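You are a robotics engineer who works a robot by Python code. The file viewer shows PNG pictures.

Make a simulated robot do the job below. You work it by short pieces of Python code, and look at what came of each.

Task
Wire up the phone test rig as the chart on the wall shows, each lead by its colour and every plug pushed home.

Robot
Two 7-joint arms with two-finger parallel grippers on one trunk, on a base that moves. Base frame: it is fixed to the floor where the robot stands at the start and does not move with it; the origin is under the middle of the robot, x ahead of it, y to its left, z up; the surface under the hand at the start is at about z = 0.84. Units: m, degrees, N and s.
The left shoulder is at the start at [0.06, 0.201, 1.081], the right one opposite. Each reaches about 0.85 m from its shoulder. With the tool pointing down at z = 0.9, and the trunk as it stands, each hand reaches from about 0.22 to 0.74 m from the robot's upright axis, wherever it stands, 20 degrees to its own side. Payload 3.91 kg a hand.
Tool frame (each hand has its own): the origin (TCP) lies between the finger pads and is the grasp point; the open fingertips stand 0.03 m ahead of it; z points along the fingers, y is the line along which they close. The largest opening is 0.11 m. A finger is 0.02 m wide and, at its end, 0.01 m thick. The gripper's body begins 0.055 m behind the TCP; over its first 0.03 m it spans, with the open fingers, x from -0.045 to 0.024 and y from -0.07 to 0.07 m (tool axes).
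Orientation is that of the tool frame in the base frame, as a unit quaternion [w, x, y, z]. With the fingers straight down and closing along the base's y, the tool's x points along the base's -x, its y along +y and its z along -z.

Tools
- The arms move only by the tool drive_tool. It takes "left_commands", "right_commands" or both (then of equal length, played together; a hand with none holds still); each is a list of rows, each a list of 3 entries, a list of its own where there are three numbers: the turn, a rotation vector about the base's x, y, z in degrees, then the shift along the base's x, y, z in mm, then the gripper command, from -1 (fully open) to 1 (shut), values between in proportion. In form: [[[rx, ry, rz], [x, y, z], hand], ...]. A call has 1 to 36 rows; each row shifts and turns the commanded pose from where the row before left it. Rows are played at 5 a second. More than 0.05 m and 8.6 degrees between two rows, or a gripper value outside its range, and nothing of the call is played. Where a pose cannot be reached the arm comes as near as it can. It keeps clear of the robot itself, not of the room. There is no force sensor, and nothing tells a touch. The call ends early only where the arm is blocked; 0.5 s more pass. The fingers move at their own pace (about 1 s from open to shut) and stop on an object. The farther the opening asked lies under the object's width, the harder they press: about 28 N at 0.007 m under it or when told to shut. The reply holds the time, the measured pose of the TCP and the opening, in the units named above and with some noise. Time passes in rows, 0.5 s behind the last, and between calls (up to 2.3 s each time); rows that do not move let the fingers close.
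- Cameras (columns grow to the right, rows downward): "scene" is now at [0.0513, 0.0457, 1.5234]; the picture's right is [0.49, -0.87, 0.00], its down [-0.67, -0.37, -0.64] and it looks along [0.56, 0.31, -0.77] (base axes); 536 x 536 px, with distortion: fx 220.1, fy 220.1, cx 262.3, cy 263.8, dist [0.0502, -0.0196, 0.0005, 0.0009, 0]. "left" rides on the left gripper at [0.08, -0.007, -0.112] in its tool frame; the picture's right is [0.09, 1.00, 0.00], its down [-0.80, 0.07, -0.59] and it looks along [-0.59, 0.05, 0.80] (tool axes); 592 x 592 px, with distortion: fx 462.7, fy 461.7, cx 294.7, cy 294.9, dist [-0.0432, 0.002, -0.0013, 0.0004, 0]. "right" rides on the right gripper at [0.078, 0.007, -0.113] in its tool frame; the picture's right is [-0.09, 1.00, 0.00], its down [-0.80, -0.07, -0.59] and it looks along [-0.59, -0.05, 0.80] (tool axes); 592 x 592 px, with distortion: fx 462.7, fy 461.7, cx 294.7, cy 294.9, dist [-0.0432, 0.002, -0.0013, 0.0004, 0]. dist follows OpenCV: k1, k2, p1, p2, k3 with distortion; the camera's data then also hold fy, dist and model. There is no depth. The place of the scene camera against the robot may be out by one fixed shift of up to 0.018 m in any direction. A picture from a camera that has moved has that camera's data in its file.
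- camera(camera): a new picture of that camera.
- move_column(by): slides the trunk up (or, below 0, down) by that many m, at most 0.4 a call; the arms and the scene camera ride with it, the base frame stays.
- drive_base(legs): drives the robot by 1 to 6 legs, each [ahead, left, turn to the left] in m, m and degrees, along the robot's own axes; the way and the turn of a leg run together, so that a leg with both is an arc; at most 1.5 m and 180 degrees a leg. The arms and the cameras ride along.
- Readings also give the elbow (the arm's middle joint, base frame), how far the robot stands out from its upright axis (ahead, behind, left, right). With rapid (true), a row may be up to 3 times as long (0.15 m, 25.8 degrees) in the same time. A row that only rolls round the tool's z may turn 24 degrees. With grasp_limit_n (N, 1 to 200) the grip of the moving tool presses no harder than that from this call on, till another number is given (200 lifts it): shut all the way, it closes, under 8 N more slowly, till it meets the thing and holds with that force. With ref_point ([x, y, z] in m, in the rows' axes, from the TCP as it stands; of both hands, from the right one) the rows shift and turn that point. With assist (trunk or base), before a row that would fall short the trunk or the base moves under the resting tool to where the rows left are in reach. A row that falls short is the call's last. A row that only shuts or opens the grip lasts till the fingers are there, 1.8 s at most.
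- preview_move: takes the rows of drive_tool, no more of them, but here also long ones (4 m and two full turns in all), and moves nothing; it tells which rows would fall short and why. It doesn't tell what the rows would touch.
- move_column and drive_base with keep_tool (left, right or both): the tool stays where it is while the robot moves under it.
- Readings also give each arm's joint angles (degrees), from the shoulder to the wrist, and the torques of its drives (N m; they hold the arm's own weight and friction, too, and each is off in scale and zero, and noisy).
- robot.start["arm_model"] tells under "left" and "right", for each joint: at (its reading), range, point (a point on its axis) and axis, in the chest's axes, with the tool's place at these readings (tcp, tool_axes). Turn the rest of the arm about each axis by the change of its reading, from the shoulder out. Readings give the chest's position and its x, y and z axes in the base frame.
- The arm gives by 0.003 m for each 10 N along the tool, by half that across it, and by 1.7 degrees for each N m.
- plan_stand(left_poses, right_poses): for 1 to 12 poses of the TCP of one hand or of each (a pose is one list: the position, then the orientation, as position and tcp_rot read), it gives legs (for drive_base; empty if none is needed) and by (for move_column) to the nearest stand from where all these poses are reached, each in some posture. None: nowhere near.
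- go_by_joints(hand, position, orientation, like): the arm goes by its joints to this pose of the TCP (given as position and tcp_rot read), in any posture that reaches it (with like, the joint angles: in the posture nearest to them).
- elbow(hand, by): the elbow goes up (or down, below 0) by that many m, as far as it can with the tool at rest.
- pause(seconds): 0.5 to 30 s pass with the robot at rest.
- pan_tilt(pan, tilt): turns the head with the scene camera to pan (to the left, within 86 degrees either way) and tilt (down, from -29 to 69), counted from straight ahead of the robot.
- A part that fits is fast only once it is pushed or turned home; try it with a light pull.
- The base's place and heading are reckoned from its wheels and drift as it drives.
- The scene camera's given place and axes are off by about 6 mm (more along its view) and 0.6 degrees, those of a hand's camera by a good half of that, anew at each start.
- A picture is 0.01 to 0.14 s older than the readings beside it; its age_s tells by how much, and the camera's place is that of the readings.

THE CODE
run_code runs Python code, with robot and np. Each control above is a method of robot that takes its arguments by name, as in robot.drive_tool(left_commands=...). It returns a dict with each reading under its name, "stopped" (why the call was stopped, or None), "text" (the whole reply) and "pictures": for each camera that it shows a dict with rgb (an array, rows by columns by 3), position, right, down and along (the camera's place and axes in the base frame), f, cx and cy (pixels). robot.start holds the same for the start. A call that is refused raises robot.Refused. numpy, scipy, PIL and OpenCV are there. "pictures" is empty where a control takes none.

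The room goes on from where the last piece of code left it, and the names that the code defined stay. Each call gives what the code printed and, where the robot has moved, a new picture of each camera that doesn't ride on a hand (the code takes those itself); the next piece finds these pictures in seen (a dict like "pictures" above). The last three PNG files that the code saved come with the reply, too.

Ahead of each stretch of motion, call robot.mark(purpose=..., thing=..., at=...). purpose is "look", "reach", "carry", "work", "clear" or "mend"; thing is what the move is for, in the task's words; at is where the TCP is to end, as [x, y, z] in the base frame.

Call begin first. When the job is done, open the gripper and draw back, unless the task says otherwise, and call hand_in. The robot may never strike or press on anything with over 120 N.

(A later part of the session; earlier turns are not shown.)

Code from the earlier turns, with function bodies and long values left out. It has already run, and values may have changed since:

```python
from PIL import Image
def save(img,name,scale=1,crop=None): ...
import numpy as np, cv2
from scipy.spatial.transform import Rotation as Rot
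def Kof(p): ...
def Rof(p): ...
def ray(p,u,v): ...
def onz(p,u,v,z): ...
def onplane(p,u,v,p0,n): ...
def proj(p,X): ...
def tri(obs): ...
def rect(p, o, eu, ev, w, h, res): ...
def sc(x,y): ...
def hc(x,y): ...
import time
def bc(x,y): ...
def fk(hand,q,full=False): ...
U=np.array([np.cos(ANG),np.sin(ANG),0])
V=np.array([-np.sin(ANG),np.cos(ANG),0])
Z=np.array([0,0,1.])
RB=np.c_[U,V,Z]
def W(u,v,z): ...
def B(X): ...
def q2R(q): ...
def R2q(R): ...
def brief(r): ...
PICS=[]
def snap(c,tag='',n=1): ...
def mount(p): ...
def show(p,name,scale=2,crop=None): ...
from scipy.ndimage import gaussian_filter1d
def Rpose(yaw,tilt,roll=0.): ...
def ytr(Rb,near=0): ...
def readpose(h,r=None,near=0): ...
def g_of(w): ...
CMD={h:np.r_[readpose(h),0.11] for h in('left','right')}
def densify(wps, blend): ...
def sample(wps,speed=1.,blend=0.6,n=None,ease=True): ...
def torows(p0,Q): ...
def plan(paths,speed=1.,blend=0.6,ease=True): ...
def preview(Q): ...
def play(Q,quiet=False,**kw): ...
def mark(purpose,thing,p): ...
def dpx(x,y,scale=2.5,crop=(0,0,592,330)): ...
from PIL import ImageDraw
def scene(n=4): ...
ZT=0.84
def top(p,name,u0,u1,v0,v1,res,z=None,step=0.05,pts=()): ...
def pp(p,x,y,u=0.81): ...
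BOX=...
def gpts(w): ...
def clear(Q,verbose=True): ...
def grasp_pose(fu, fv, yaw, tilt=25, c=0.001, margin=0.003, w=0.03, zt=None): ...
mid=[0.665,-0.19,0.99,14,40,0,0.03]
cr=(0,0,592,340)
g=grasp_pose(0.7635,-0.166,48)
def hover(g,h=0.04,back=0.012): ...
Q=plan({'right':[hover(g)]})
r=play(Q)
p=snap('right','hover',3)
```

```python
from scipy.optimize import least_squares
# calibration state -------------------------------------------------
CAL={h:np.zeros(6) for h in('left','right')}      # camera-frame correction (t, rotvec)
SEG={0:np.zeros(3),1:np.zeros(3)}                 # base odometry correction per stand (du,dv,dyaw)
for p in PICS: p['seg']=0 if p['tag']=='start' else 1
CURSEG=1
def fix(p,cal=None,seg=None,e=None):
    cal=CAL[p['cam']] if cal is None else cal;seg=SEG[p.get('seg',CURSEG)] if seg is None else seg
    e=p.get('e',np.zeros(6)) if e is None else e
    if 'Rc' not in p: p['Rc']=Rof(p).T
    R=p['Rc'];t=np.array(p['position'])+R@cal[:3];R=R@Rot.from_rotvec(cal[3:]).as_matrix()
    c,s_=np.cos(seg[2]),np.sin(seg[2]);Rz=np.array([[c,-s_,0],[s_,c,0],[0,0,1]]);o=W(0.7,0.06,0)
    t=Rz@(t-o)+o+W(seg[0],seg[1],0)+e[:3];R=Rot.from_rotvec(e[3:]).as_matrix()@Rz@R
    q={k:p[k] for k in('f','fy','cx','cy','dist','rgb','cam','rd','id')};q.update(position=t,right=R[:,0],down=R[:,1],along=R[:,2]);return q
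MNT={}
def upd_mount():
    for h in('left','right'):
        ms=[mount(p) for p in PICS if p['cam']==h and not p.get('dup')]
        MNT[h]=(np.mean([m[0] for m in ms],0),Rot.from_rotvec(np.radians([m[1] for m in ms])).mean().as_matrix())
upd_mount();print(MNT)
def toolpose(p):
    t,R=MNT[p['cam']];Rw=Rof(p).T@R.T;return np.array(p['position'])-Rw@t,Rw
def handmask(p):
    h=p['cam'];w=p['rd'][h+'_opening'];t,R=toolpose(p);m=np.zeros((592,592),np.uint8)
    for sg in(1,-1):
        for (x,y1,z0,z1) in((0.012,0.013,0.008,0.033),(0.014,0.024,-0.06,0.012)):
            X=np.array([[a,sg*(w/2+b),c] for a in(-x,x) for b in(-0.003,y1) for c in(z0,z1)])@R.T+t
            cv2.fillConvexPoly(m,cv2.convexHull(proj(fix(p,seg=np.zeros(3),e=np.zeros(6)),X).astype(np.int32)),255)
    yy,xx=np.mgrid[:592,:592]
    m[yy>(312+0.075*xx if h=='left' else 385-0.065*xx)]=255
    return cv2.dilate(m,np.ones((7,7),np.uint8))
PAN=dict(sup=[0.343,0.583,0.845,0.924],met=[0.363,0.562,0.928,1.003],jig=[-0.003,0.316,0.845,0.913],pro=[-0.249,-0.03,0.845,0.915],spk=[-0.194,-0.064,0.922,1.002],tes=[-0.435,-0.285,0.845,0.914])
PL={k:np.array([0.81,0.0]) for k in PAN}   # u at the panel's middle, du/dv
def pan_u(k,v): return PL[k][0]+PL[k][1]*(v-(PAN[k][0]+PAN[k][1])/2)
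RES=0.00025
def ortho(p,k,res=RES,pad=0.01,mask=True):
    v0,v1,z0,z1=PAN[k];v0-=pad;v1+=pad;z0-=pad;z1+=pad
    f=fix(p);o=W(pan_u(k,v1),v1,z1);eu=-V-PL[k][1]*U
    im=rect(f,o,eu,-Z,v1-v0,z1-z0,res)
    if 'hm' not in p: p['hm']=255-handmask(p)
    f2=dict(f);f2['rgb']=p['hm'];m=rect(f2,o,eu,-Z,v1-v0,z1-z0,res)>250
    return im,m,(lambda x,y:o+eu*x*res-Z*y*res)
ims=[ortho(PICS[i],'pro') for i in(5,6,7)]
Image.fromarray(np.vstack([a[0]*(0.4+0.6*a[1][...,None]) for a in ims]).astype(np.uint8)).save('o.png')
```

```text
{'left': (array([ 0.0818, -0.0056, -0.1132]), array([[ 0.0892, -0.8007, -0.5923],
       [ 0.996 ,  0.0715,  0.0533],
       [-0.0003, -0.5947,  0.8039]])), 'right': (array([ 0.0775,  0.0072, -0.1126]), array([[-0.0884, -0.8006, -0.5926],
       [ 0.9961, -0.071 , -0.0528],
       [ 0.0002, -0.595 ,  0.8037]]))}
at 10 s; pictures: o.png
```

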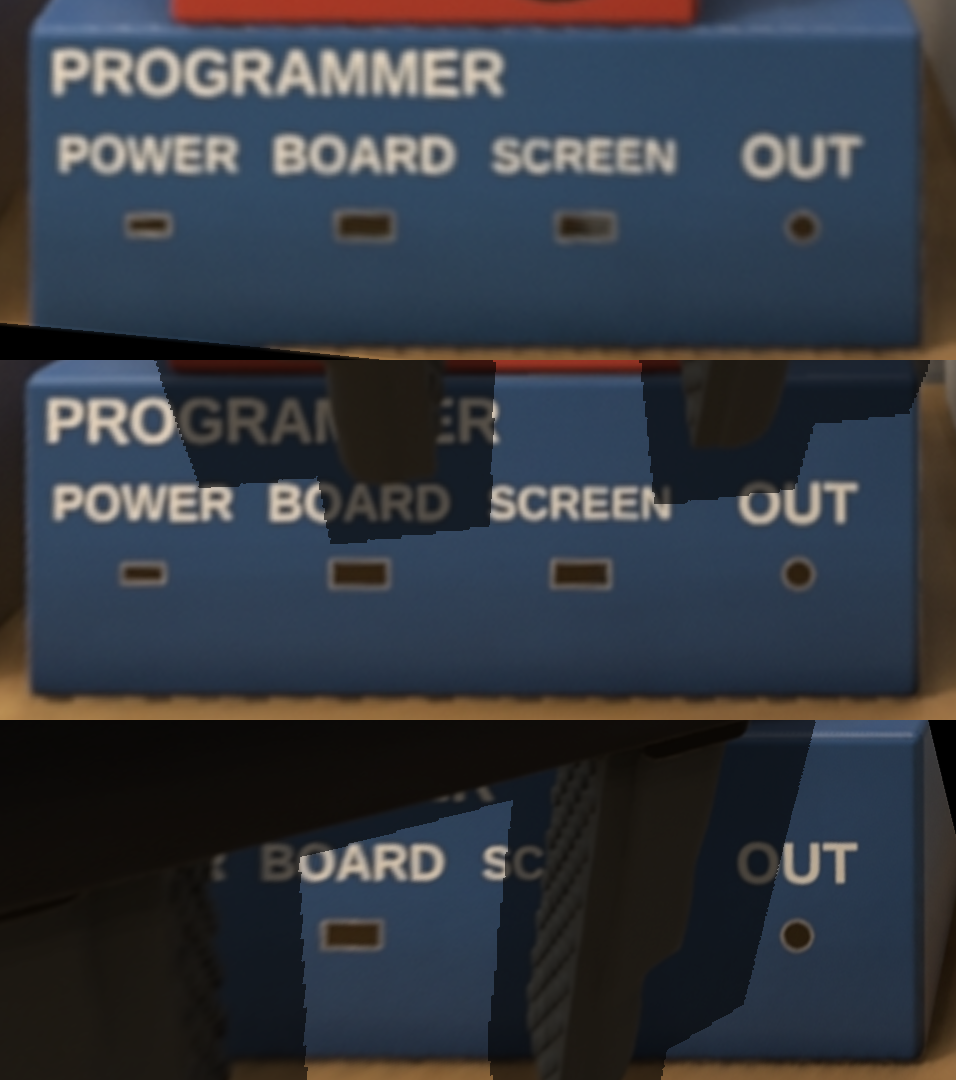

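```python
def zoom(p,name,cx,cy,hw,hh,scale,marks=(),lines=()):
    # upright zoom round the raw pixel (cx,cy); returns a function from zoom px to raw px
    Wd,H=int(2*hw*scale),int(2*hh*scale);xx,yy=np.meshgrid(np.arange(Wd),np.arange(H))
    f=lambda x,y:(cx+hw-x/scale,cy+hh-y/scale)
    mx,my=f(xx,yy);im=Image.fromarray(cv2.remap(p['rgb'],mx.astype(np.float32),my.astype(np.float32),cv2.INTER_LANCZOS4));d=ImageDraw.Draw(im)
    g=lambda a:((cx+hw-a[0])*scale,(cy+hh-a[1])*scale)
    for a in marks:
        x,y=g(a);d.line([(x-5,y),(x+5,y)],fill=(0,255,255));d.line([(x,y-5),(x,y+5)],fill=(0,255,255))
    for L in lines:
        col=(255,0,255)
        if isinstance(L,tuple): L,col=L
        d.line([g(a) for a in L],fill=col)
    if name: im.save(name)
    return f,im
f1,a=zoom(PICS[7],None,295,235,110,45,6)
f2,b=zoom(PICS[3],None,480,235,55,45,6);f3,c=zoom(PICS[3],None,130,255,55,45,6)
Image.fromarray(np.vstack([np.array(a),np.hstack([np.array(b),np.array(c)])])).save('z.png')
```

```text
at 10 s; pictures: z.png
```

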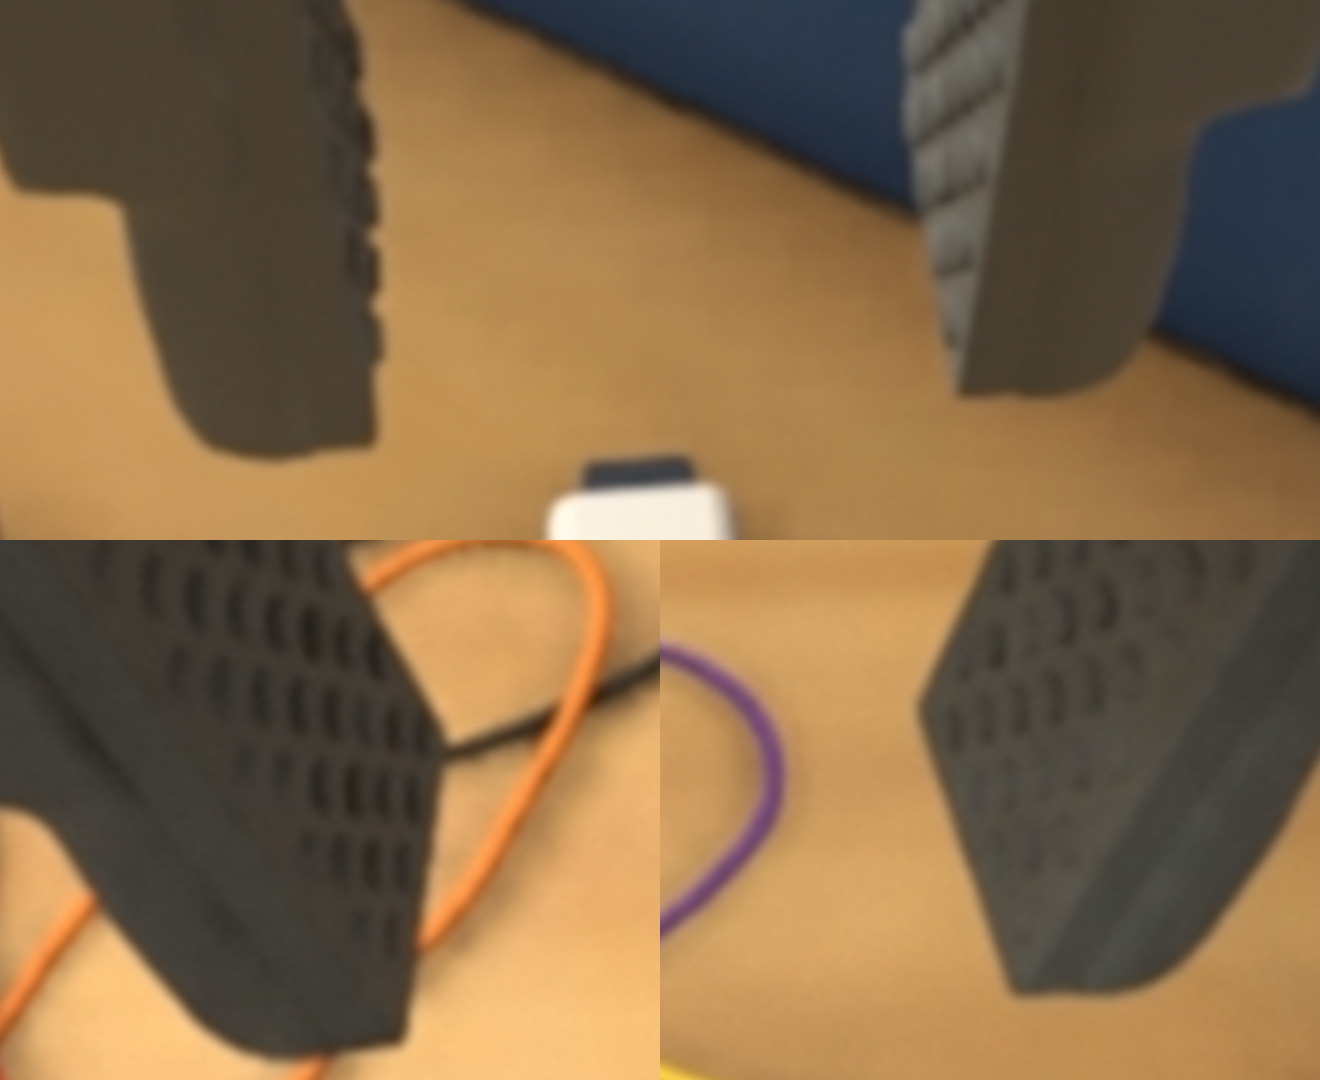

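```python
FING={'right':[(0.0295,1,1,f1(376,445)),(0.0295,1,-1,f1(957,396)),(0.1099,1,1,f2(405,503)),(0.1099,-1,1,f2(446,205)),(0.1099,1,-1,f3(352,456)),(0.1099,-1,-1,f3(257,167))]}
def campose_tool(h,cal):
    t,R=MNT[h];R2=R@Rot.from_rotvec(cal[3:]).as_matrix();q=dict(PICS[0 if h=='left' else 1]);q.update(position=t+R@cal[:3],right=R2[:,0],down=R2[:,1],along=R2[:,2]);return q
def fres(h,cal,hw=0.01,off=0.,dt=np.zeros(3)):
    q=campose_tool(h,cal);X=np.array([[sx*hw,sy*(w/2+off),0.03] for w,sx,sy,uv in FING[h]])+dt
    return (proj(q,X)-np.array([a[3] for a in FING[h]])).ravel()
print(fres('right',np.zeros(6)))
o=least_squares(lambda x:np.r_[fres('right',x[:6],x[6],x[7])/0.4,x[:3]/0.004,x[3:6]/np.radians(0.4),(x[6]-0.01)/0.002,x[7]/0.001],np.r_[np.zeros(6),0.01,0],x_scale=0.001)
print(o.x[:3]*1000,np.degrees(o.x[3:6]),o.x[6:],o.fun[:12]*0.4)
CAL['right']=o.x[:6].copy()
def handmask(p):
    h=p['cam'];w=p['rd'][h+'_opening'];m=np.zeros((592,592),np.uint8);q=campose_tool(h,CAL[h])
    for sg in(1,-1):
        for (x,y1,z0,z1) in((0.0105,0.0105,0.008,0.0305),(0.011,0.018,-0.02,0.012),(0.012,0.021,-0.06,-0.02)):
            X=np.array([[a,sg*(w/2+b),c] for a in(-x,x) for b in(-0.0005,y1) for c in(z0,z1)])
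            cv2.fillConvexPoly(m,cv2.convexHull(proj(q,X).astype(np.int32)),255)
    yy,xx=np.mgrid[:592,:592]
    m[yy>(312+0.075*xx if h=='left' else 385-0.065*xx)]=255
    return cv2.dilate(m,np.ones((5,5),np.uint8))
for p in PICS: p.pop('hm',None)
REF={};FEAT={};OBS={}
def gray(im): return cv2.GaussianBlur(im.astype(np.float32)@np.array([0.4,0.4,0.2],np.float32),(0,0),1.2)
HW=22
def add_feats(k,pid,zmin=0.86):
    # new features of panel k from picture pid, where there are none yet
    p=PICS[pid];im,m,f=ortho(p,k);G=gray(im);v0,v1,z0,z1=PAN[k]
    mm=cv2.erode(m.astype(np.uint8),np.ones((2*HW+3,2*HW+3),np.uint8),borderValue=0)
    e=int(0.01/RES)+HW//2;mm[:e]=0;mm[-e:]=0;mm[:,:e+HW//2]=0;mm[:,-e-HW//2:]=0
    E=cv2.cornerMinEigenVal(G,2*HW-6,5)*mm;out=0;th=E.max()*0.12
    have=[F['vz'] for F in FEAT.values() if F['k']==k]
    while E.max()>th:
        y,x=np.unravel_index(E.argmax(),E.shape);cv2.circle(E,(int(x),int(y)),34,0,-1)
        X=B(f(x,y))
        if any(np.hypot(*(X[1:]-a))<0.007 for a in have): continue
        i=len(FEAT);uv=proj(fix(p),f(x,y))[0];FEAT[i]=dict(k=k,vz=X[1:].copy(),ref=pid,uv=uv);OBS[(i,pid)]=uv;out+=1
    return out
def featX(F): return W(pan_u(F['k'],F['vz'][0]),*F['vz'])
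def patch(f,X,k,hw,img=None):
    eu=-V-PL[k][1]*U;q=f
    if img is not None: q=dict(f);q['rgb']=img
    return rect(q,X-eu*hw*RES+Z*hw*RES,eu,-Z,(2*hw+1.5)*RES,(2*hw+1.5)*RES,RES)
def match(pid,sr=24,thr=0.9,only=None):
    p=PICS[pid];f=fix(p);n=0;dd=[]
    if 'hm' not in p: p['hm']=255-handmask(p)
    for i,F in FEAT.items():
        if F['ref']==pid or (only and F['k'] not in only): continue
        k=F['k'];X=featX(F);uv=proj(f,X)[0];OBS.pop((i,pid),None)
        if uv.min()<5 or uv.max()>586 or p['hm'][int(uv[1]),int(uv[0])]==0: continue
        fr=fix(PICS[F['ref']]);nrm=U-PL[k][1]*V;Xr=onplane(fr,*F['uv'],X,nrm)
        T=gray(patch(fr,Xr,k,HW+4))[4:-4,4:-4];I=gray(patch(f,X,k,HW+sr))
        sa=np.linalg.norm(Xr-fr['position'])/462*1.0/RES;sb=np.linalg.norm(X-f['position'])/462*1.0/RES
        if sa>sb*1.1: I=cv2.GaussianBlur(I,(0,0),np.sqrt(sa**2-sb**2))
        elif sb>sa*1.1: T=cv2.GaussianBlur(gray(patch(fr,Xr,k,HW+12)),(0,0),np.sqrt(sb**2-sa**2))[12:-12,12:-12]
        C=cv2.matchTemplate(I,T,cv2.TM_CCOEFF_NORMED);y,x=np.unravel_index(C.argmax(),C.shape)
        if C[y,x]<thr or min(x,y)<1 or max(x,y)>=2*sr: continue
        dx=x-sr+0.5*(C[y,x-1]-C[y,x+1])/(C[y,x-1]-2*C[y,x]+C[y,x+1]);dy=y-sr+0.5*(C[y-1,x]-C[y+1,x])/(C[y-1,x]-2*C[y,x]+C[y+1,x])
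        Xm=X+(-V-PL[k][1]*U)*dx*RES-Z*dy*RES
        if (patch(f,Xm,k,HW,p['hm'])>250).mean()<0.985: continue
        OBS[(i,pid)]=proj(f,Xm)[0];n+=1;dd.append((dx*RES*1000,dy*RES*1000))
    return n,(np.median(dd,0) if dd else None)
for k in('pro','tes','jig','spk'):
    print(k,add_feats(k,6) if k!='spk' else 0,add_feats(k,5))
for k in('sup','met','jig'): print(k,add_feats(k,4))
for pid in(4,5,6,7): print(pid,match(pid))
```

```text
[ -7.1666  -4.6618   2.099   -5.6874 -10.9232  -4.4987 -10.5675  -1.9679   5.5374  -5.8807   5.595   -5.435 ]
[-1.2862 -1.8288  5.1103] [0.1329 0.1364 0.2308] [0.0094 0.0011] [ 0.0437  0.0154  0.0542  0.0342  0.0189 -0.4927 -0.097   0.5397 -0.0751  0.496   0.0503 -0.6037]
pro 39 16
tes 16 24
jig 12 8
spk 0 35
sup 68
met 47
jig 63
4 (0, None)
5 (67, array([0.3197, 1.8121]))
6 (8, array([-0.5737, -1.9309]))
7 (9, array([-1.1816,  1.3086]))
at 10 s; pictures: none, as the robot has not moved
```

```python
from scipy.sparse import lil_matrix
FP={'left':np.array([0.0095,0.001,0,0,0]),'right':np.array([0.0095,0.001,0,0,0])}
MP={}   # manual free points: name -> dict(X, obs={pid:uv})
def ba(st=0.0003,sr=0.03,verbose=True,pids=None):
    cnt={}
    for (i,pid) in OBS:
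        if pids is None or pid in pids: cnt[i]=cnt.get(i,0)+1
    fs=[i for i in FEAT if cnt.get(i,0)>=2];fi={i:j for j,i in enumerate(fs)}
    ob={}
    for (i,pid),uv in OBS.items():
        if i in fi and (pids is None or pid in pids): ob.setdefault(pid,[]).append((i,uv))
    mo={}
    for nme,M in MP.items():
        for pid,uv in M['obs'].items(): mo.setdefault(pid,[]).append((nme,uv))
    ps=sorted(set(ob)|set(mo));x0=[];ix={}
    def add(key,val): ix[key]=slice(len(x0),len(x0)+len(val));x0.extend(val)
    for h in CAL: add(('cal',h),CAL[h]);add(('fp',h),FP[h])
    for k in PAN: add(('pl',k),PL[k])
    for sg in SEG: add(('seg',sg),SEG[sg])
    for pid in ps: add(('e',pid),PICS[pid].get('e',np.zeros(6)))
    for nme in MP: add(('mp',nme),MP[nme]['X'])
    nf0=len(x0)
    for i in fs: x0.extend(FEAT[i]['vz'])
    x0=np.array(x0);pk=list(PAN);kidx=np.array([pk.index(FEAT[i]['k']) for i in fs]);vm=np.array([(PAN[k][0]+PAN[k][1])/2 for k in pk])
    oi={pid:np.array([fi[i] for i,_ in ob[pid]]) for pid in ob};ouv={pid:np.array([uv for _,uv in ob[pid]]) for pid in ob}
    def fun(x,S=None):
        out=[];n=[0]
        def put(v,*cols):
            v=np.ravel(v);out.append(v)
            if S is not None:
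                for c in cols: S[n[0]:n[0]+len(v),c]=1
            n[0]+=len(v)
        pl=np.array([x[ix[('pl',k)]] for k in pk]);vz=x[nf0:].reshape(-1,2)
        Xf=np.c_[pl[kidx,0]+pl[kidx,1]*(vz[:,0]-vm[kidx]),vz]@RB.T
        for pid in ps:
            p=PICS[pid];cc=[ix[('cal',p['cam'])],ix[('seg',p['seg'])],ix[('e',pid)]];f=fix(p,x[cc[0]],x[cc[1]],x[cc[2]])
            if pid in ob:
                if S is not None:
                    for a,j in enumerate(oi[pid]):
                        S[n[0]+2*a:n[0]+2*a+2,nf0+2*j:nf0+2*j+2]=1;S[n[0]+2*a:n[0]+2*a+2,ix[('pl',pk[kidx[j]])]]=1
                d=(proj(f,Xf[oi[pid]])-ouv[pid])/0.25;nr=np.linalg.norm(d,axis=1,keepdims=True)+1e-9
                put(d*np.sqrt(np.log1p((nr/2.5)**2))*2.5/nr,*cc)
            for nme,uv in mo.get(pid,[]): put((proj(f,x[ix[('mp',nme)]])[0]-uv)/0.7,*cc,ix[('mp',nme)])
            e=x[cc[2]];put(np.r_[e[:3]/st,e[3:]/np.radians(sr)],cc[2])
        for h in CAL:
            c=x[ix[('cal',h)]];fp=x[ix[('fp',h)]];put(np.r_[c[:3]/0.004,c[3:]/np.radians(0.4),(fp[0]-0.0097)/0.0005,(fp[1]-0.001)/0.0005,fp[2:]/0.0005],ix[('cal',h)],ix[('fp',h)])
            if h in FING: put(fres(h,c,fp[0],fp[1],fp[2:])/0.5,ix[('cal',h)],ix[('fp',h)])
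        for k in PAN: put((x[ix[('pl',k)]]-[0.812,0])/[0.02,0.03],ix[('pl',k)])
        for sg in SEG: put(x[ix[('seg',sg)]]/(np.array([1e-5,1e-5,1e-5]) if sg==1 else np.array([0.01,0.01,0.02])),ix[('seg',sg)])
        return np.concatenate(out)
    S=lil_matrix((len(fun(x0)),len(x0)),dtype=np.int8);fun(x0,S)
    from scipy.optimize._numdiff import approx_derivative,group_columns
    from scipy.sparse.linalg import spsolve
    from scipy.sparse import identity
    S=S.tocsr();gr=group_columns(S);x=x0.copy();r0=fun(x);lam=1.
    for it in range(25):
        J=approx_derivative(fun,x,method='2-point',abs_step=1e-7,f0=r0,sparsity=(S,gr));H=(J.T@J).tocsc();gd=J.T@r0
        for tr in range(8):
            dx=-spsolve(H+lam*identity(len(x),format='csc'),gd);r1=fun(x+dx)
            if r1@r1<=r0@r0: break
            lam=lam*30+1e3
        else: break
        imp=r0@r0-r1@r1;x=x+dx;r0=r1;lam/=10
        if imp<0.02: break
    for h in CAL: CAL[h]=x[ix[('cal',h)]].copy();FP[h]=x[ix[('fp',h)]].copy()
    for k in PAN: PL[k]=x[ix[('pl',k)]].copy()
    for sg in SEG: SEG[sg]=x[ix[('seg',sg)]].copy()
    for pid in ps: PICS[pid]['e']=x[ix[('e',pid)]].copy()
    for nme in MP: MP[nme]['X']=x[ix[('mp',nme)]].copy()
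    for j,i in enumerate(fs): FEAT[i]['vz']=x[nf0+2*j:nf0+2*j+2].copy()
    for i,F in FEAT.items():
        if i not in fi:
            k=F['k'];F['vz']=B(onplane(fix(PICS[F['ref']]),*F['uv'],featX(F),U-PL[k][1]*V))[1:]
    if verbose:
        Cv=np.sqrt(np.diag(np.linalg.inv(H.toarray()+1e-3*np.eye(len(x)))))
        print('cost',r0@r0,'n',len(r0)-len(x),'it',it)
        for h in CAL: print(h,CAL[h][:3]*1000,np.degrees(CAL[h][3:]),'sd',Cv[ix[('cal',h)]][:3]*1000,np.degrees(Cv[ix[('cal',h)]][3:]),'fp',FP[h]*1000)
        print({k:(np.round(PL[k],4).tolist(),round(Cv[ix[('pl',k)]][0]*1000,2)) for k in PL});print('seg',SEG)
        for pid in ps[-14:]:
            p=PICS[pid];rs=np.array([proj(fix(p),featX(FEAT[i]))[0]-uv for i,uv in ob.get(pid,[])])
            print(pid,p['cam'],p['tag'],len(rs),'rms %.2f'%(np.sqrt(np.median((rs**2).sum(1))) if len(rs) else 0),'e',np.round(B(p['e'][:3])*1000,2),np.round(np.degrees(B(p['e'][3:])),3))
        for nme,M in MP.items(): print(nme,B(M['X']),[np.round(proj(fix(PICS[pid]),M['X'])[0]-uv,1).tolist() for pid,uv in M['obs'].items()])
t0=time.time();ba()
for pid in(5,6,7): print(match(pid))
ba();print(time.time()-t0)
```

```text
cost 31.579190213934645 n 180 it 6
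left [0. 0. 0.] [0. 0. 0.] sd [4. 4. 4.] [0.4 0.4 0.4] fp [9.7 1.  0.  0.  0. ]
right [-1.8872 -2.1453  4.884 ] [-0.0719  0.1642  0.2429] sd [0.638  0.5517 0.609 ] [0.1052 0.1438 0.0733] fp [ 9.4729  1.0818 -0.0989 -0.519  -0.1872]
{'sup': ([0.812, 0.0], np.float64(20.0)), 'met': ([0.812, 0.0], np.float64(20.0)), 'jig': ([0.81, 0.0066], np.float64(1.89)), 'pro': ([0.8085, 0.0024], np.float64(0.72)), 'spk': ([0.8079, 0.0033], np.float64(1.24)), 'tes': ([0.8069, 0.0008], np.float64(2.55))}
seg {0: array([0., 0., 0.]), 1: array([0., 0., 0.])}
5 right look 77 rms 0.05 e [ 0.16 -0.05  0.18] [-0.025 -0.017  0.01 ]
6 right mid 75 rms 0.04 e [-0.47 -0.21 -0.45] [ 0.022  0.03  -0.018]
7 right hover 9 rms 0.05 e [0.31 0.26 0.27] [ 0.002 -0.012 -0.   ]
(67, array([0.0001, 0.0046]))
(8, array([ 0.0187, -0.0354]))
(9, array([ 0.0023, -0.0051]))
cost 29.948423699308258 n 180 it 1
left [0. 0. 0.] [0. 0. 0.] sd [4. 4. 4.] [0.4 0.4 0.4] fp [9.7 1.  0.  0.  0. ]
right [-1.8615 -2.1457  4.8896] [-0.0714  0.1553  0.2422] sd [0.638  0.5516 0.6089] [0.1052 0.1438 0.0733] fp [ 9.4726  1.0811 -0.0993 -0.5195 -0.1846]
{'sup': ([0.812, 0.0], np.float64(20.0)), 'met': ([0.812, 0.0], np.float64(20.0)), 'jig': ([0.8099, 0.0057], np.float64(1.89)), 'pro': ([0.8084, 0.0027], np.float64(0.72)), 'spk': ([0.8079, 0.0041], np.float64(1.24)), 'tes': ([0.8067, 0.0009], np.float64(2.55))}
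seg {0: array([0., 0., 0.]), 1: array([0., 0., 0.])}
5 right look 77 rms 0.04 e [ 0.16 -0.05  0.18] [-0.025 -0.017  0.011]
6 right mid 75 rms 0.04 e [-0.47 -0.2  -0.45] [ 0.021  0.029 -0.019]
7 right hover 9 rms 0.04 e [0.31 0.26 0.27] [ 0.002 -0.012 -0.   ]
0.9170739650726318
at 10 s; pictures: none, as the robot has not moved
```

```python
from scipy.ndimage import map_coordinates
_s=np.array([[np.cos(a)*np.cos(b),np.cos(a)*np.sin(b),np.sin(a)] for a in np.radians(np.arange(-75,76,15)) for b in np.radians(np.arange(0,360,15))]+[[0,0,1],[0,0,-1]])
def rbox(x0,x1,w,h,r):
    C=np.array([[x,y,z] for x in(x0+r,x1-r) for y in(-w/2+r,w/2-r) for z in(-h/2+r,h/2-r)])
    return (C[:,None,:]+r*_s[None]).reshape(-1,3)
_a=np.radians(np.arange(0,360,7.5))
def lathe(pr): return np.vstack([np.c_[np.full(len(_a),x),r*np.cos(_a),r*np.sin(_a)] for x,r in pr])
def rcyl(x0,x1,d,r0,r1):
    t=np.radians([0,22,45,68,90]);return lathe([(x0+r0-r0*np.cos(a),d/2-r0+r0*np.sin(a)) for a in t]+[(x1-r1+r1*np.cos(a),d/2-r1+r1*np.sin(a)) for a in t])
# sizes in mm
DIM={'C':dict(L=25.,W=12.,H=7.,r=1.2,l=7.,w=8.3,h=2.6,rt=0.3,sl=12.,s0=6.5,s1=4.2),
     'A':dict(L=26.,W=16.,H=8.,r=1.2,l=12.,w=12.,h=4.5,rt=0.2,sl=12.,s0=6.5,s1=4.2),
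     'ban':dict(L=26.,W=12.,r=0.8,l=16.,w=4.,rt=1.5,sl=12.,s0=7.,s1=4.2),
     'aud':dict(L=26.,W=9.,r=0.8,l=15.,w=3.5,rt=1.5,sl=12.,s0=6.,s1=4.),
     'bar':dict(L=26.,W=10.,r=0.8,l=10.,w=5.5,rt=0.4,sl=12.,s0=6.,s1=4.)}
def parts(D):
    if 'H' in D: b=rbox(-D['L'],0,D['W'],D['H'],D['r']);t=rbox(-1,D['l'],D['w'],D['h'],D['rt'])
    else: b=rcyl(-D['L'],0,D['W'],D['r'],D['r']);t=rcyl(-0.3,D['l'],D['w'],0.01,D['rt'])
    return dict(tip=t/1000,body=b/1000,relief=lathe([(-D['L'],D['s0']/2),(-D['L']-D['sl'],D['s1']/2)])/1000)
def Rplug(q): return Rot.from_euler('ZYX',[q[3],-q[4],q[5]],degrees=True).as_matrix()   # yaw, pitch (nose up), roll
def hulls(f,q,D):
    R=RB@Rplug(q);o=W(*q[:3]);H={}
    for k,X in parts(D).items():
        uv=proj(f,X@R.T+o);idx=cv2.convexHull(uv.astype(np.float32),returnPoints=False)[:,0];H[k]=(uv[idx],X[idx],idx)
    xc=(R.T@(f['position']-o))[0]
    order=['relief','body','tip'] if xc<-D['L']/1000 else (['body','relief','tip'] if xc<0 else ['tip','body','relief'])
    return H,order
def sdist(poly,pts):
    a=poly;b=np.roll(poly,-1,0);e=b-a;L2=(e**2).sum(1)+1e-12
    d=pts[:,None]-a[None];t=np.clip((d*e).sum(2)/L2,0,1);dist=np.linalg.norm(d-t[...,None]*e,axis=2).min(1)
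    cr=e[None,:,0]*d[...,1]-e[None,:,1]*d[...,0];sg=np.sign((a[:,0]*b[:,1]-a[:,1]*b[:,0]).sum())
    return np.where((cr*sg>=-1e-6).all(1),-dist,dist)
def edges(p,f,q,D,rng=3.,use=('tip','body','relief'),step=1.2):
    H,order=hulls(f,q,D);out={};I=p['rgb'].astype(np.float32)
    if 'hm' not in p: p['hm']=255-handmask(p)
    for k in use:
        poly=H[k][0];c=np.r_[poly,poly[:1]];S=np.r_[0,np.cumsum(np.linalg.norm(np.diff(c,axis=0),axis=1))];ss=np.arange(0,S[-1],step)
        at=lambda s_:np.c_[np.interp(s_%S[-1],S,c[:,0]),np.interp(s_%S[-1],S,c[:,1])]
        P_=at(ss);T=at(ss+0.7)-at(ss-0.7);N=np.c_[T[:,1],-T[:,0]];N/=np.linalg.norm(N,axis=1,keepdims=True)
        ok=(P_.min(1)>4)&(P_.max(1)<587)
        for k2 in H:
            if k2!=k and (order.index(k2)<order.index(k) or (k=='relief' and k2=='body') or (k=='tip')): ok&=sdist(H[k2][0],P_)>1.5
        if k=='relief':
            ax=np.diff(proj(f,np.array([[-D['L'],0,0],[-D['L']-D['sl'],0,0]])/1000@(RB@Rplug(q)).T+W(*q[:3])),axis=0)[0];ok&=abs(N@ax/np.linalg.norm(ax))<0.5
        Pi=np.clip(P_,0,591).astype(int);ok&=p['hm'][Pi[:,1],Pi[:,0]]>0
        P_=P_[ok];N=N[ok]
        if len(P_)==0: continue
        ts=np.arange(-rng-0.5,rng+0.51,0.25);XY=P_[:,None]+ts[None,:,None]*N[:,None]
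        Vv=np.stack([map_coordinates(I[...,c_],[XY[...,1],XY[...,0]],order=3 if False else 1) for c_ in range(3)],-1)
        G=np.linalg.norm(gaussian_filter1d(Vv,2.0,axis=1,order=1,mode='nearest'),axis=2)*4
        Gw=G*np.exp(-0.5*(ts/(rng*1.0))**2);Gw[:,1:-1]*=(G[:,1:-1]>=G[:,:-2])&(G[:,1:-1]>=G[:,2:]);Gw[:,0]=Gw[:,-1]=0
        j=np.clip(Gw.argmax(1),1,len(ts)-2);ii=np.arange(len(j));g0,g1,g2=G[ii,j-1],G[ii,j],G[ii,j+1]
        tt=ts[j]+0.25*np.clip(0.5*(g0-g2)/(g0-2*g1+g2-1e-9),-1,1);good=(Gw[ii,j]>5)
        out[k]=((P_+tt[:,None]*N)[good],np.clip(g1[good]/25,0.2,1))
    return out
def fitplug(pics,q0,typ,free=(0,1,3),dims=(),sig=None,rngs=(5,3,2,1.5),use=('tip','body','relief'),flat=False,zt=None,fs=None,upd=False):
    D=dict(DIM[typ]);q=np.array(q0,float);fs=fs or [fix(p) for p in pics];sc_=np.array([1e-3]*3+[1]*3)
    sig=np.array([10,10,10,20,20,20.]) if sig is None else np.array(sig,float);free=list(free)
    def unpack(x):
        qq=np.array(q0,float);qq[free]+=x[:len(free)]*sc_[free];DD=dict(D)
        for k,v in zip(dims,x[len(free):]): DD[k]=D[k]+v
        if flat: qq[2]=(ZT if zt is None else zt)+DD.get('H',DD['W'])/2000
        return qq,DD
    x=np.zeros(len(free)+len(dims))
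    for rng in rngs:
        qq,DD=unpack(x);E=[edges(p,f,qq,DD,rng,use) for p,f in zip(pics,fs)]
        def fun(x):
            qq,DD=unpack(x);o=[]
            for f,e in zip(fs,E):
                H,_=hulls(f,qq,DD)
                for k,(pts,w) in e.items():
                    if len(pts): o.append(sdist(H[k][0],pts)*w*(0.5 if k=='relief' else 1)/0.5)
            return np.r_[np.concatenate(o),x[:len(free)]/sig[free],x[len(free):]/1.5]
        from scipy.optimize._numdiff import approx_derivative
        o=least_squares(fun,x,jac=lambda x:approx_derivative(fun,x,method='2-point',abs_step=0.01),loss='cauchy',f_scale=max(1.,rng*0.6),max_nfev=12);x=o.x
    qq,DD=unpack(x);sd=np.sqrt(np.diag(np.linalg.pinv(o.jac.T@o.jac)))
    print('plug',np.round(qq[:3],4),np.round(qq[3:],2),{k:round(DD[k],2) for k in dims},'med %.2f'%np.median(abs(o.fun)*0.5),'n',len(o.fun),'sd',np.round(sd,2))
    if upd: DIM[typ]=DD
    return qq,DD
def overlay(pics,q,D,name,hw=60,hh=60,scale=5,fs=None,marks=()):
    ims=[]
    for i,p in enumerate(pics):
        f=fs[i] if fs else fix(p);H,_=hulls(f,q,D);c=proj(f,W(*q[:3])+RB@Rplug(q)@np.array([-0.010,0,0]))[0]
        ims.append(np.array(zoom(p,None,c[0],c[1],hw,hh,scale,lines=[np.r_[h[0],h[0][:1]] for h in H.values()],marks=[proj(f,m)[0] for m in marks])[1]))
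    im=np.hstack(ims)
    if name: Image.fromarray(im).save(name)
    return im
ps_=[PICS[6],PICS[7]]
def tri2(a,b): return B(tri([(fix(PICS[6]),*dpx(*a,2.5,cr)),(fix(PICS[7]),*dpx(*b,2.5,cr))])[0])
print(tri2((725,611),(732,340)),tri2((528,713),(429,357)))
qC,DC=fitplug(ps_,[0.7635,-0.166,0.8435,48,0,0],'C',free=(0,1,2,3),dims=('L','W','H','l','w','s0','s1'),rngs=(8,6,4,3,2,1.5))
qA,DA=fitplug(ps_,[0.724,-0.131,0.844,45,0,0],'A',free=(0,1,2,3),dims=('L','W','H','l','w'),rngs=(8,6,4,3,2,1.5))
Image.fromarray(np.vstack([overlay(ps_,qC,DC,None),overlay(ps_,qA,DA,None)])).save('z.png')
```

```text
[ 0.7682 -0.162   0.8436] [ 0.7288 -0.1277  0.8461]
plug [ 0.7635 -0.1664  0.8437] [47.29  0.    0.  ] {'L': np.float64(21.22), 'W': np.float64(12.77), 'H': np.float64(6.99), 'l': np.float64(5.33), 'w': np.float64(8.15), 's0': np.float64(6.88), 's1': np.float64(5.7)} med 0.13 n 301 sd [0.12 0.09 0.08 0.17 0.21 0.07 0.16 0.14 0.29 0.43 0.21]
plug [ 0.7231 -0.1326  0.8471] [47.66  0.    0.  ] {'L': np.float64(24.05), 'W': np.float64(15.32), 'H': np.float64(2.8), 'l': np.float64(4.22), 'w': np.float64(13.12)} med 0.37 n 368 sd [0.17 0.2  0.08 0.2  0.45 0.18 0.45 0.29 0.23]
at 10 s; pictures: z.png
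```

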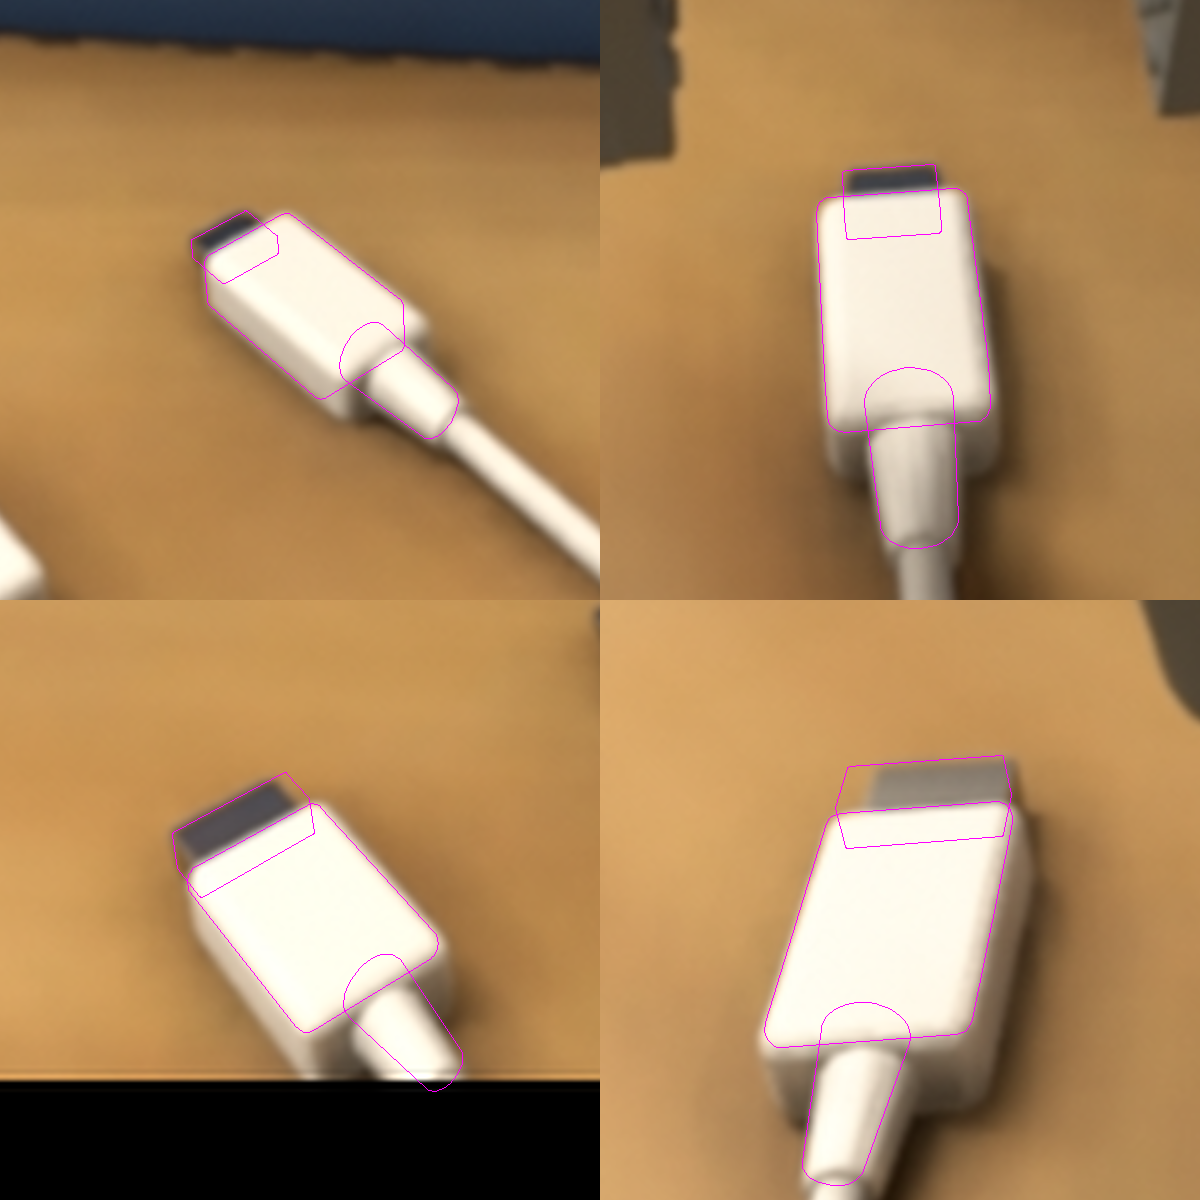

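```python
EW={'lum':0.3}
def featimg(p,lum):
    I=p['rgb'].astype(np.float32)+6;S=I.sum(2,keepdims=True)
    return np.concatenate([I/S*600,lum*np.log(S)*100],2)
def edges(p,f,q,D,rng=3.,use=('tip','body','relief'),step=1.2):
    H,order=hulls(f,q,D);out={}
    if 'hm' not in p: p['hm']=255-handmask(p)
    for k in use:
        I=featimg(p,1.0 if k=='tip' else EW['lum'])
        poly=H[k][0];c=np.r_[poly,poly[:1]];S=np.r_[0,np.cumsum(np.linalg.norm(np.diff(c,axis=0),axis=1))];ss=np.arange(0,S[-1],step)
        at=lambda s_:np.c_[np.interp(s_%S[-1],S,c[:,0]),np.interp(s_%S[-1],S,c[:,1])]
        P_=at(ss);T=at(ss+0.7)-at(ss-0.7);N=np.c_[T[:,1],-T[:,0]];N/=np.linalg.norm(N,axis=1,keepdims=True)
        ok=(P_.min(1)>4)&(P_.max(1)<587)
        for k2 in H:
            if k2!=k and (order.index(k2)<order.index(k) or (k=='relief' and k2=='body') or (k=='tip')): ok&=sdist(H[k2][0],P_)>1.5
        if k=='relief':
            ax=np.diff(proj(f,np.array([[-D['L'],0,0],[-D['L']-D['sl'],0,0]])/1000@(RB@Rplug(q)).T+W(*q[:3])),axis=0)[0];ok&=abs(N@ax/np.linalg.norm(ax))<0.5
        Pi=np.clip(P_,0,591).astype(int);ok&=p['hm'][Pi[:,1],Pi[:,0]]>0
        P_=P_[ok];N=N[ok]
        if len(P_)==0: continue
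        ts=np.arange(-rng-0.5,rng+0.51,0.25);XY=P_[:,None]+ts[None,:,None]*N[:,None]
        Vv=np.stack([map_coordinates(I[...,c_],[XY[...,1],XY[...,0]],order=1) for c_ in range(4)],-1)
        G=np.linalg.norm(gaussian_filter1d(Vv,2.0,axis=1,order=1,mode='nearest'),axis=2)*4
        Gw=G*np.exp(-0.5*(ts/(rng*1.0))**2);Gw[:,1:-1]*=(G[:,1:-1]>=G[:,:-2])&(G[:,1:-1]>=G[:,2:]);Gw[:,0]=Gw[:,-1]=0
        j=np.clip(Gw.argmax(1),1,len(ts)-2);ii=np.arange(len(j));g0,g1,g2=G[ii,j-1],G[ii,j],G[ii,j+1]
        tt=ts[j]+0.25*np.clip(0.5*(g0-g2)/(g0-2*g1+g2-1e-9),-1,1);good=(Gw[ii,j]>5)
        out[k]=((P_+tt[:,None]*N)[good],np.clip(g1[good]/25,0.2,1))
    return out
DIM['C'].update(L=26,H=7.5,W=12.5);DIM['A'].update(L=26,H=9,W=17)
qC,DC=fitplug(ps_,[0.7635,-0.1664,0.8435,47.3,0,0],'C',free=(0,1,2,3),dims=('L','W','H','l','w','s0','s1'),rngs=(5,4,3,2,1.5))
qA,DA=fitplug(ps_,[0.724,-0.1328,0.844,47,0,0],'A',free=(0,1,2,3),dims=('L','W','H','l','w'),rngs=(5,4,3,2,1.5))
Image.fromarray(np.vstack([overlay(ps_,qC,DC,None),overlay(ps_,qA,DA,None)])).save('z.png')
```

```text
plug [ 0.7653 -0.1645  0.8436] [47.32  0.    0.  ] {'L': np.float64(27.85), 'W': np.float64(13.4), 'H': np.float64(7.34), 'l': np.float64(7.0), 'w': np.float64(8.3), 's0': np.float64(8.27), 's1': np.float64(4.96)} med 0.10 n 288 sd [0.13 0.11 0.07 0.15 0.23 0.06 0.15 1.5  1.5  0.37 0.25]
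plug [ 0.7236 -0.1328  0.8441] [46.8  0.   0. ] {'L': np.float64(25.83), 'W': np.float64(16.03), 'H': np.float64(8.87), 'l': np.float64(7.26), 'w': np.float64(10.84)} med 0.13 n 370 sd [0.08 0.09 0.06 0.14 0.19 0.07 0.19 0.14 0.21]
at 10 s; pictures: z.png
```

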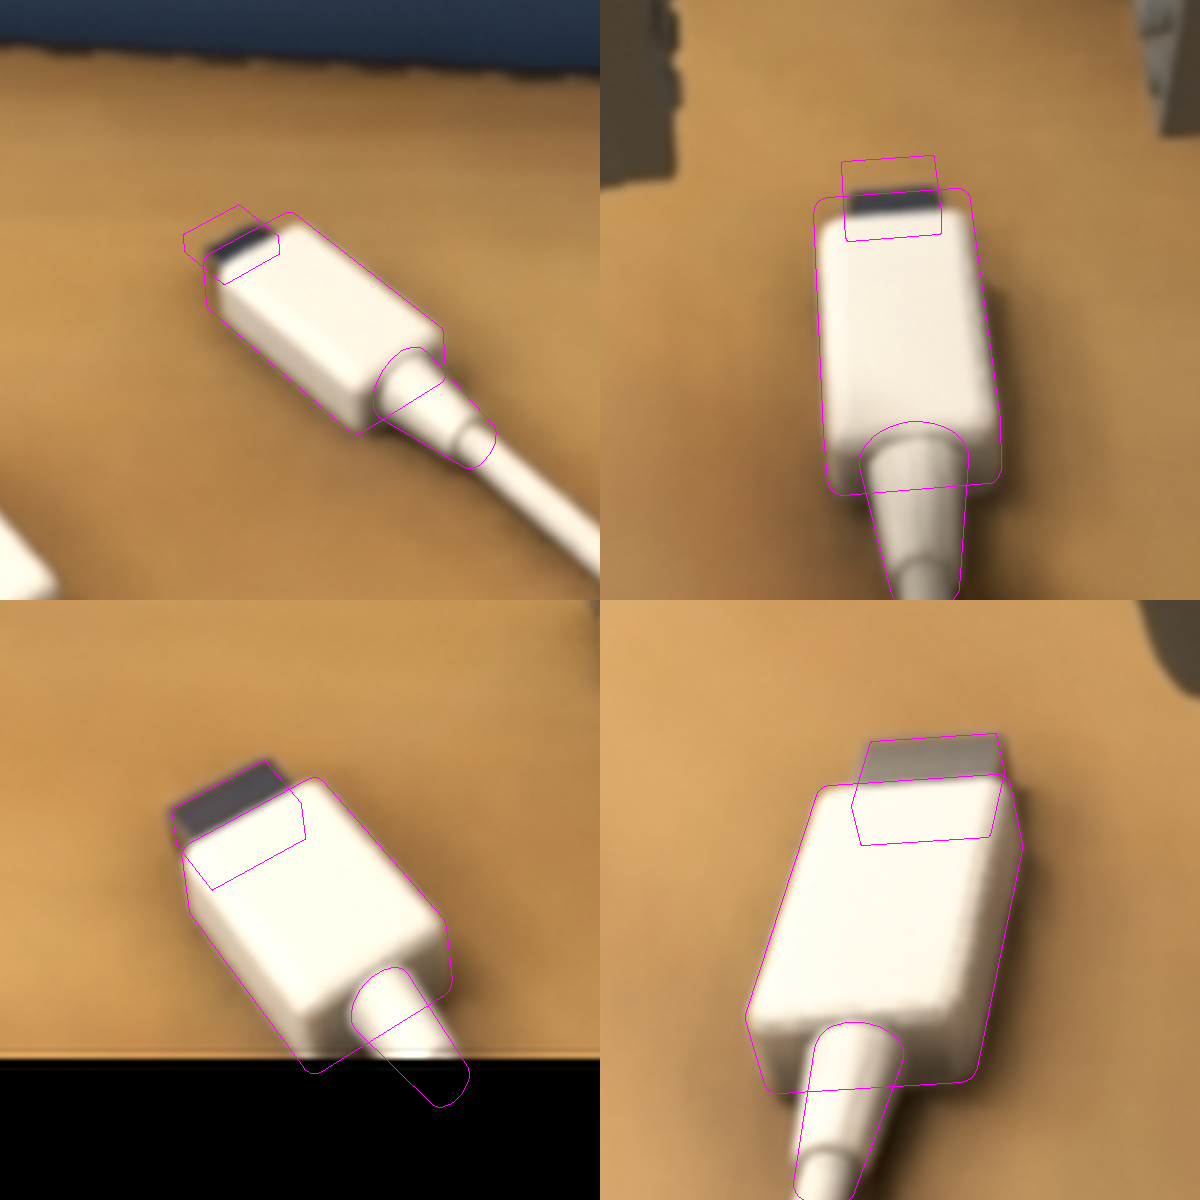

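```python
EW.update(ch=0.5,rgb=0.5)
def featimg(p,lum):
    I=p['rgb'].astype(np.float32);S=(I+6).sum(2,keepdims=True);c=(I+6)/S*600*EW['ch']
    return np.concatenate([c[...,:1]*1.0-c[...,2:]*0+0,c[...,1:2],c[...,2:],I.mean(2,keepdims=True)*1.7*EW['rgb']],2)
DIM['C'].update(L=25.5,H=7.,W=12.5,l=5.5,sl=10,s0=7,s1=4.5);DIM['A'].update(L=25.5,H=8.3,W=15.6,l=7.5,w=11,sl=10,s0=7,s1=4.5)
EW.update(ch=0.3,rgb=0.6)
qC,DC=fitplug(ps_,[0.7635,-0.1664,0.8435,47.3,0,0],'C',free=(0,1,2,3),dims=('L','W','H','l','w','s0','s1'),rngs=(2,1.5,1.2,1.0))
qA,DA=fitplug(ps_,[0.7235,-0.1329,0.8441,46.8,0,0],'A',free=(0,1,2,3),dims=('L','W','H','l','w','h'),rngs=(2,1.5,1.2,1.0))
Image.fromarray(np.vstack([overlay(ps_,qC,DC,None,45,45,7),overlay(ps_,qA,DA,None,45,45,7)])).save('z.png')
```

```text
plug [ 0.7636 -0.1663  0.8436] [47.33  0.    0.  ] {'L': np.float64(25.73), 'W': np.float64(12.78), 'H': np.float64(7.05), 'l': np.float64(5.37), 'w': np.float64(7.63), 's0': np.float64(6.98), 's1': np.float64(5.08)} med 0.11 n 309 sd [0.11 0.09 0.07 0.15 0.3  0.06 0.14 0.13 0.33 0.45 0.27]
plug [ 0.7235 -0.1329  0.844 ] [46.64  0.    0.  ] {'L': np.float64(25.51), 'W': np.float64(15.6), 'H': np.float64(8.88), 'l': np.float64(7.87), 'w': np.float64(11.96), 'h': np.float64(4.44)} med 0.15 n 362 sd [0.07 0.08 0.06 0.14 0.19 0.07 0.18 0.24 0.17 0.4 ]
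at 10 s; pictures: z.png
```

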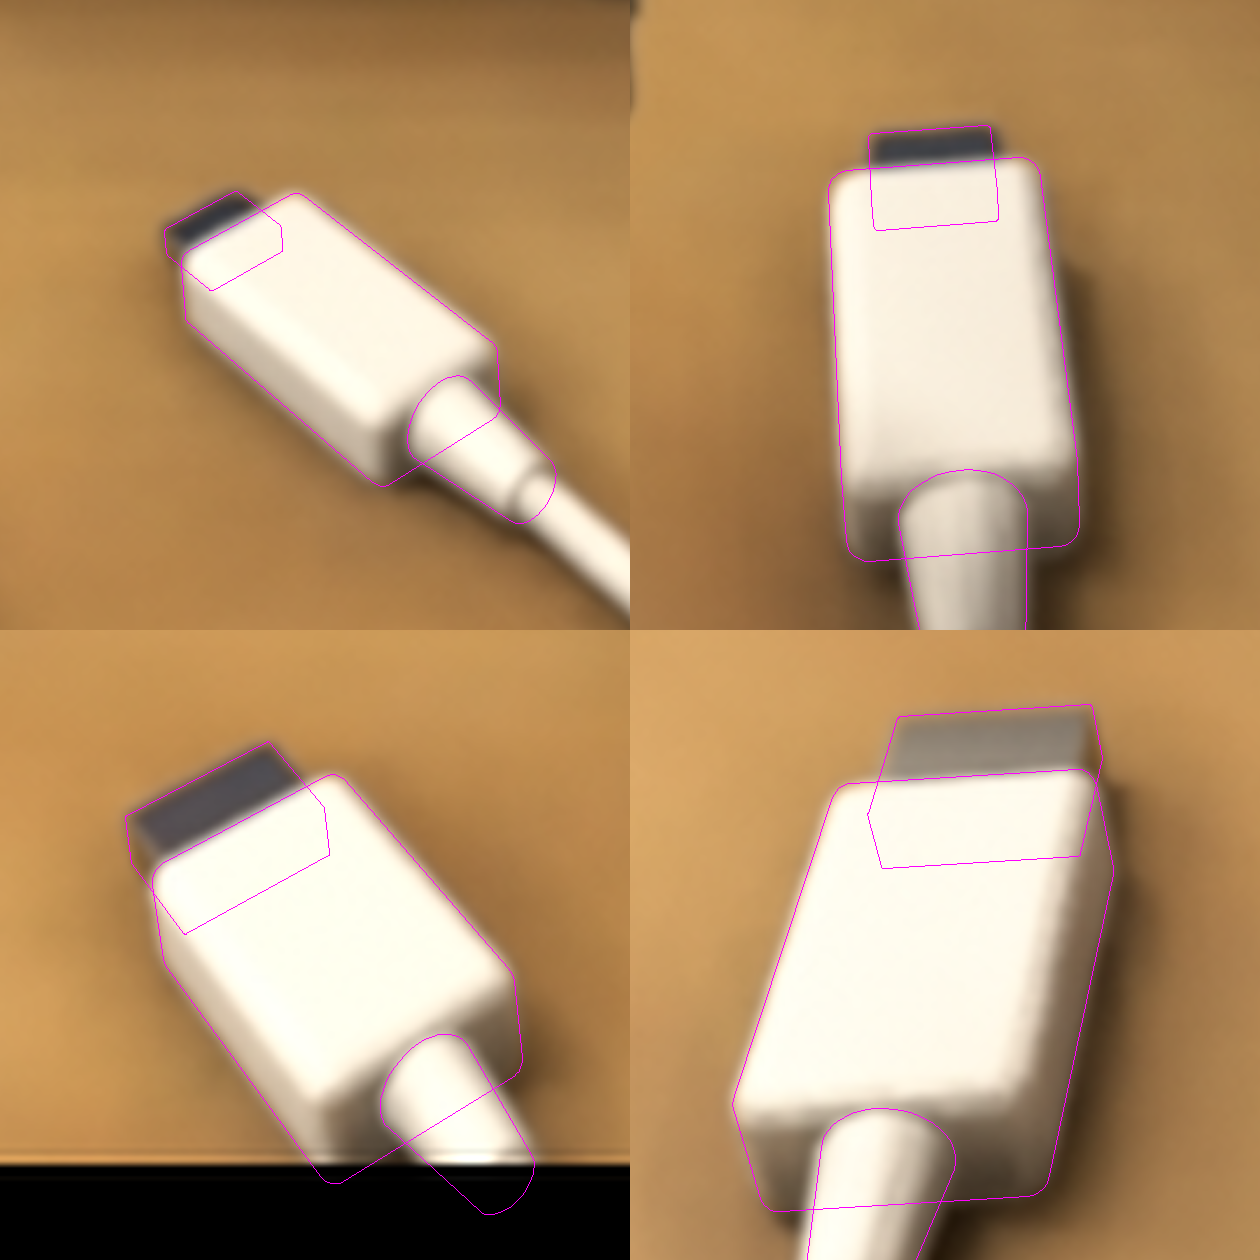

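```python
DIM['C'].update(L=25.6,H=7.,W=12.7,l=5.6,w=8.0);DIM['A'].update(L=25.5,H=8.6,W=15.6,l=7.9,w=12.0)
def tool(p,near=None,e=None):
    # pose of the finger frame in bench axes from a (calibrated) hand picture
    h=p['cam'];f=fix(p,e=e);c=campose_tool(h,CAL[h]);Rw=Rof(f).T@Rof(c);t=f['position']-Rw@c['position']+Rw@FP[h][2:]
    return np.r_[B(t),ytr(RB.T@Rw,CMD[h][3] if near is None else near)]
for pid,c in((5,[0.54,-0.17,1.105,0,52,0]),(6,mid[:6]),(7,CMD['right'][:6])):
    p=PICS[pid];p['cmd']=np.array(c,float);sc6=np.array([1000]*3+[1]*3)
    print(np.round((tool(p,0)-c)*sc6,2),np.round((tool(p,0,np.zeros(6))-c)*sc6,2),np.round((readpose('right',p['rd'])-c)*sc6,2))
```

```text
[-0.97 -1.73 -0.59 -0.11 -0.34 -0.01] [-1.13 -1.7  -0.81 -0.13 -0.36  0.02] [-0.24 -2.07 -0.8  -0.06 -0.37  0.09]
[-0.12 -2.67 -1.35 -0.17 -0.33  0.06] [ 0.36 -2.44 -0.84 -0.15 -0.31  0.04] [-1.7  -1.95 -0.4  -0.09 -0.37  0.05]
[ 0.06 -1.62 -1.69  0.12 -0.04 -0.04] [-0.26 -1.88 -1.98  0.12 -0.04 -0.03] [-1.34 -1.35 -2.42  0.06  0.13 -0.07]
at 10 s; pictures: none, as the robot has not moved
```

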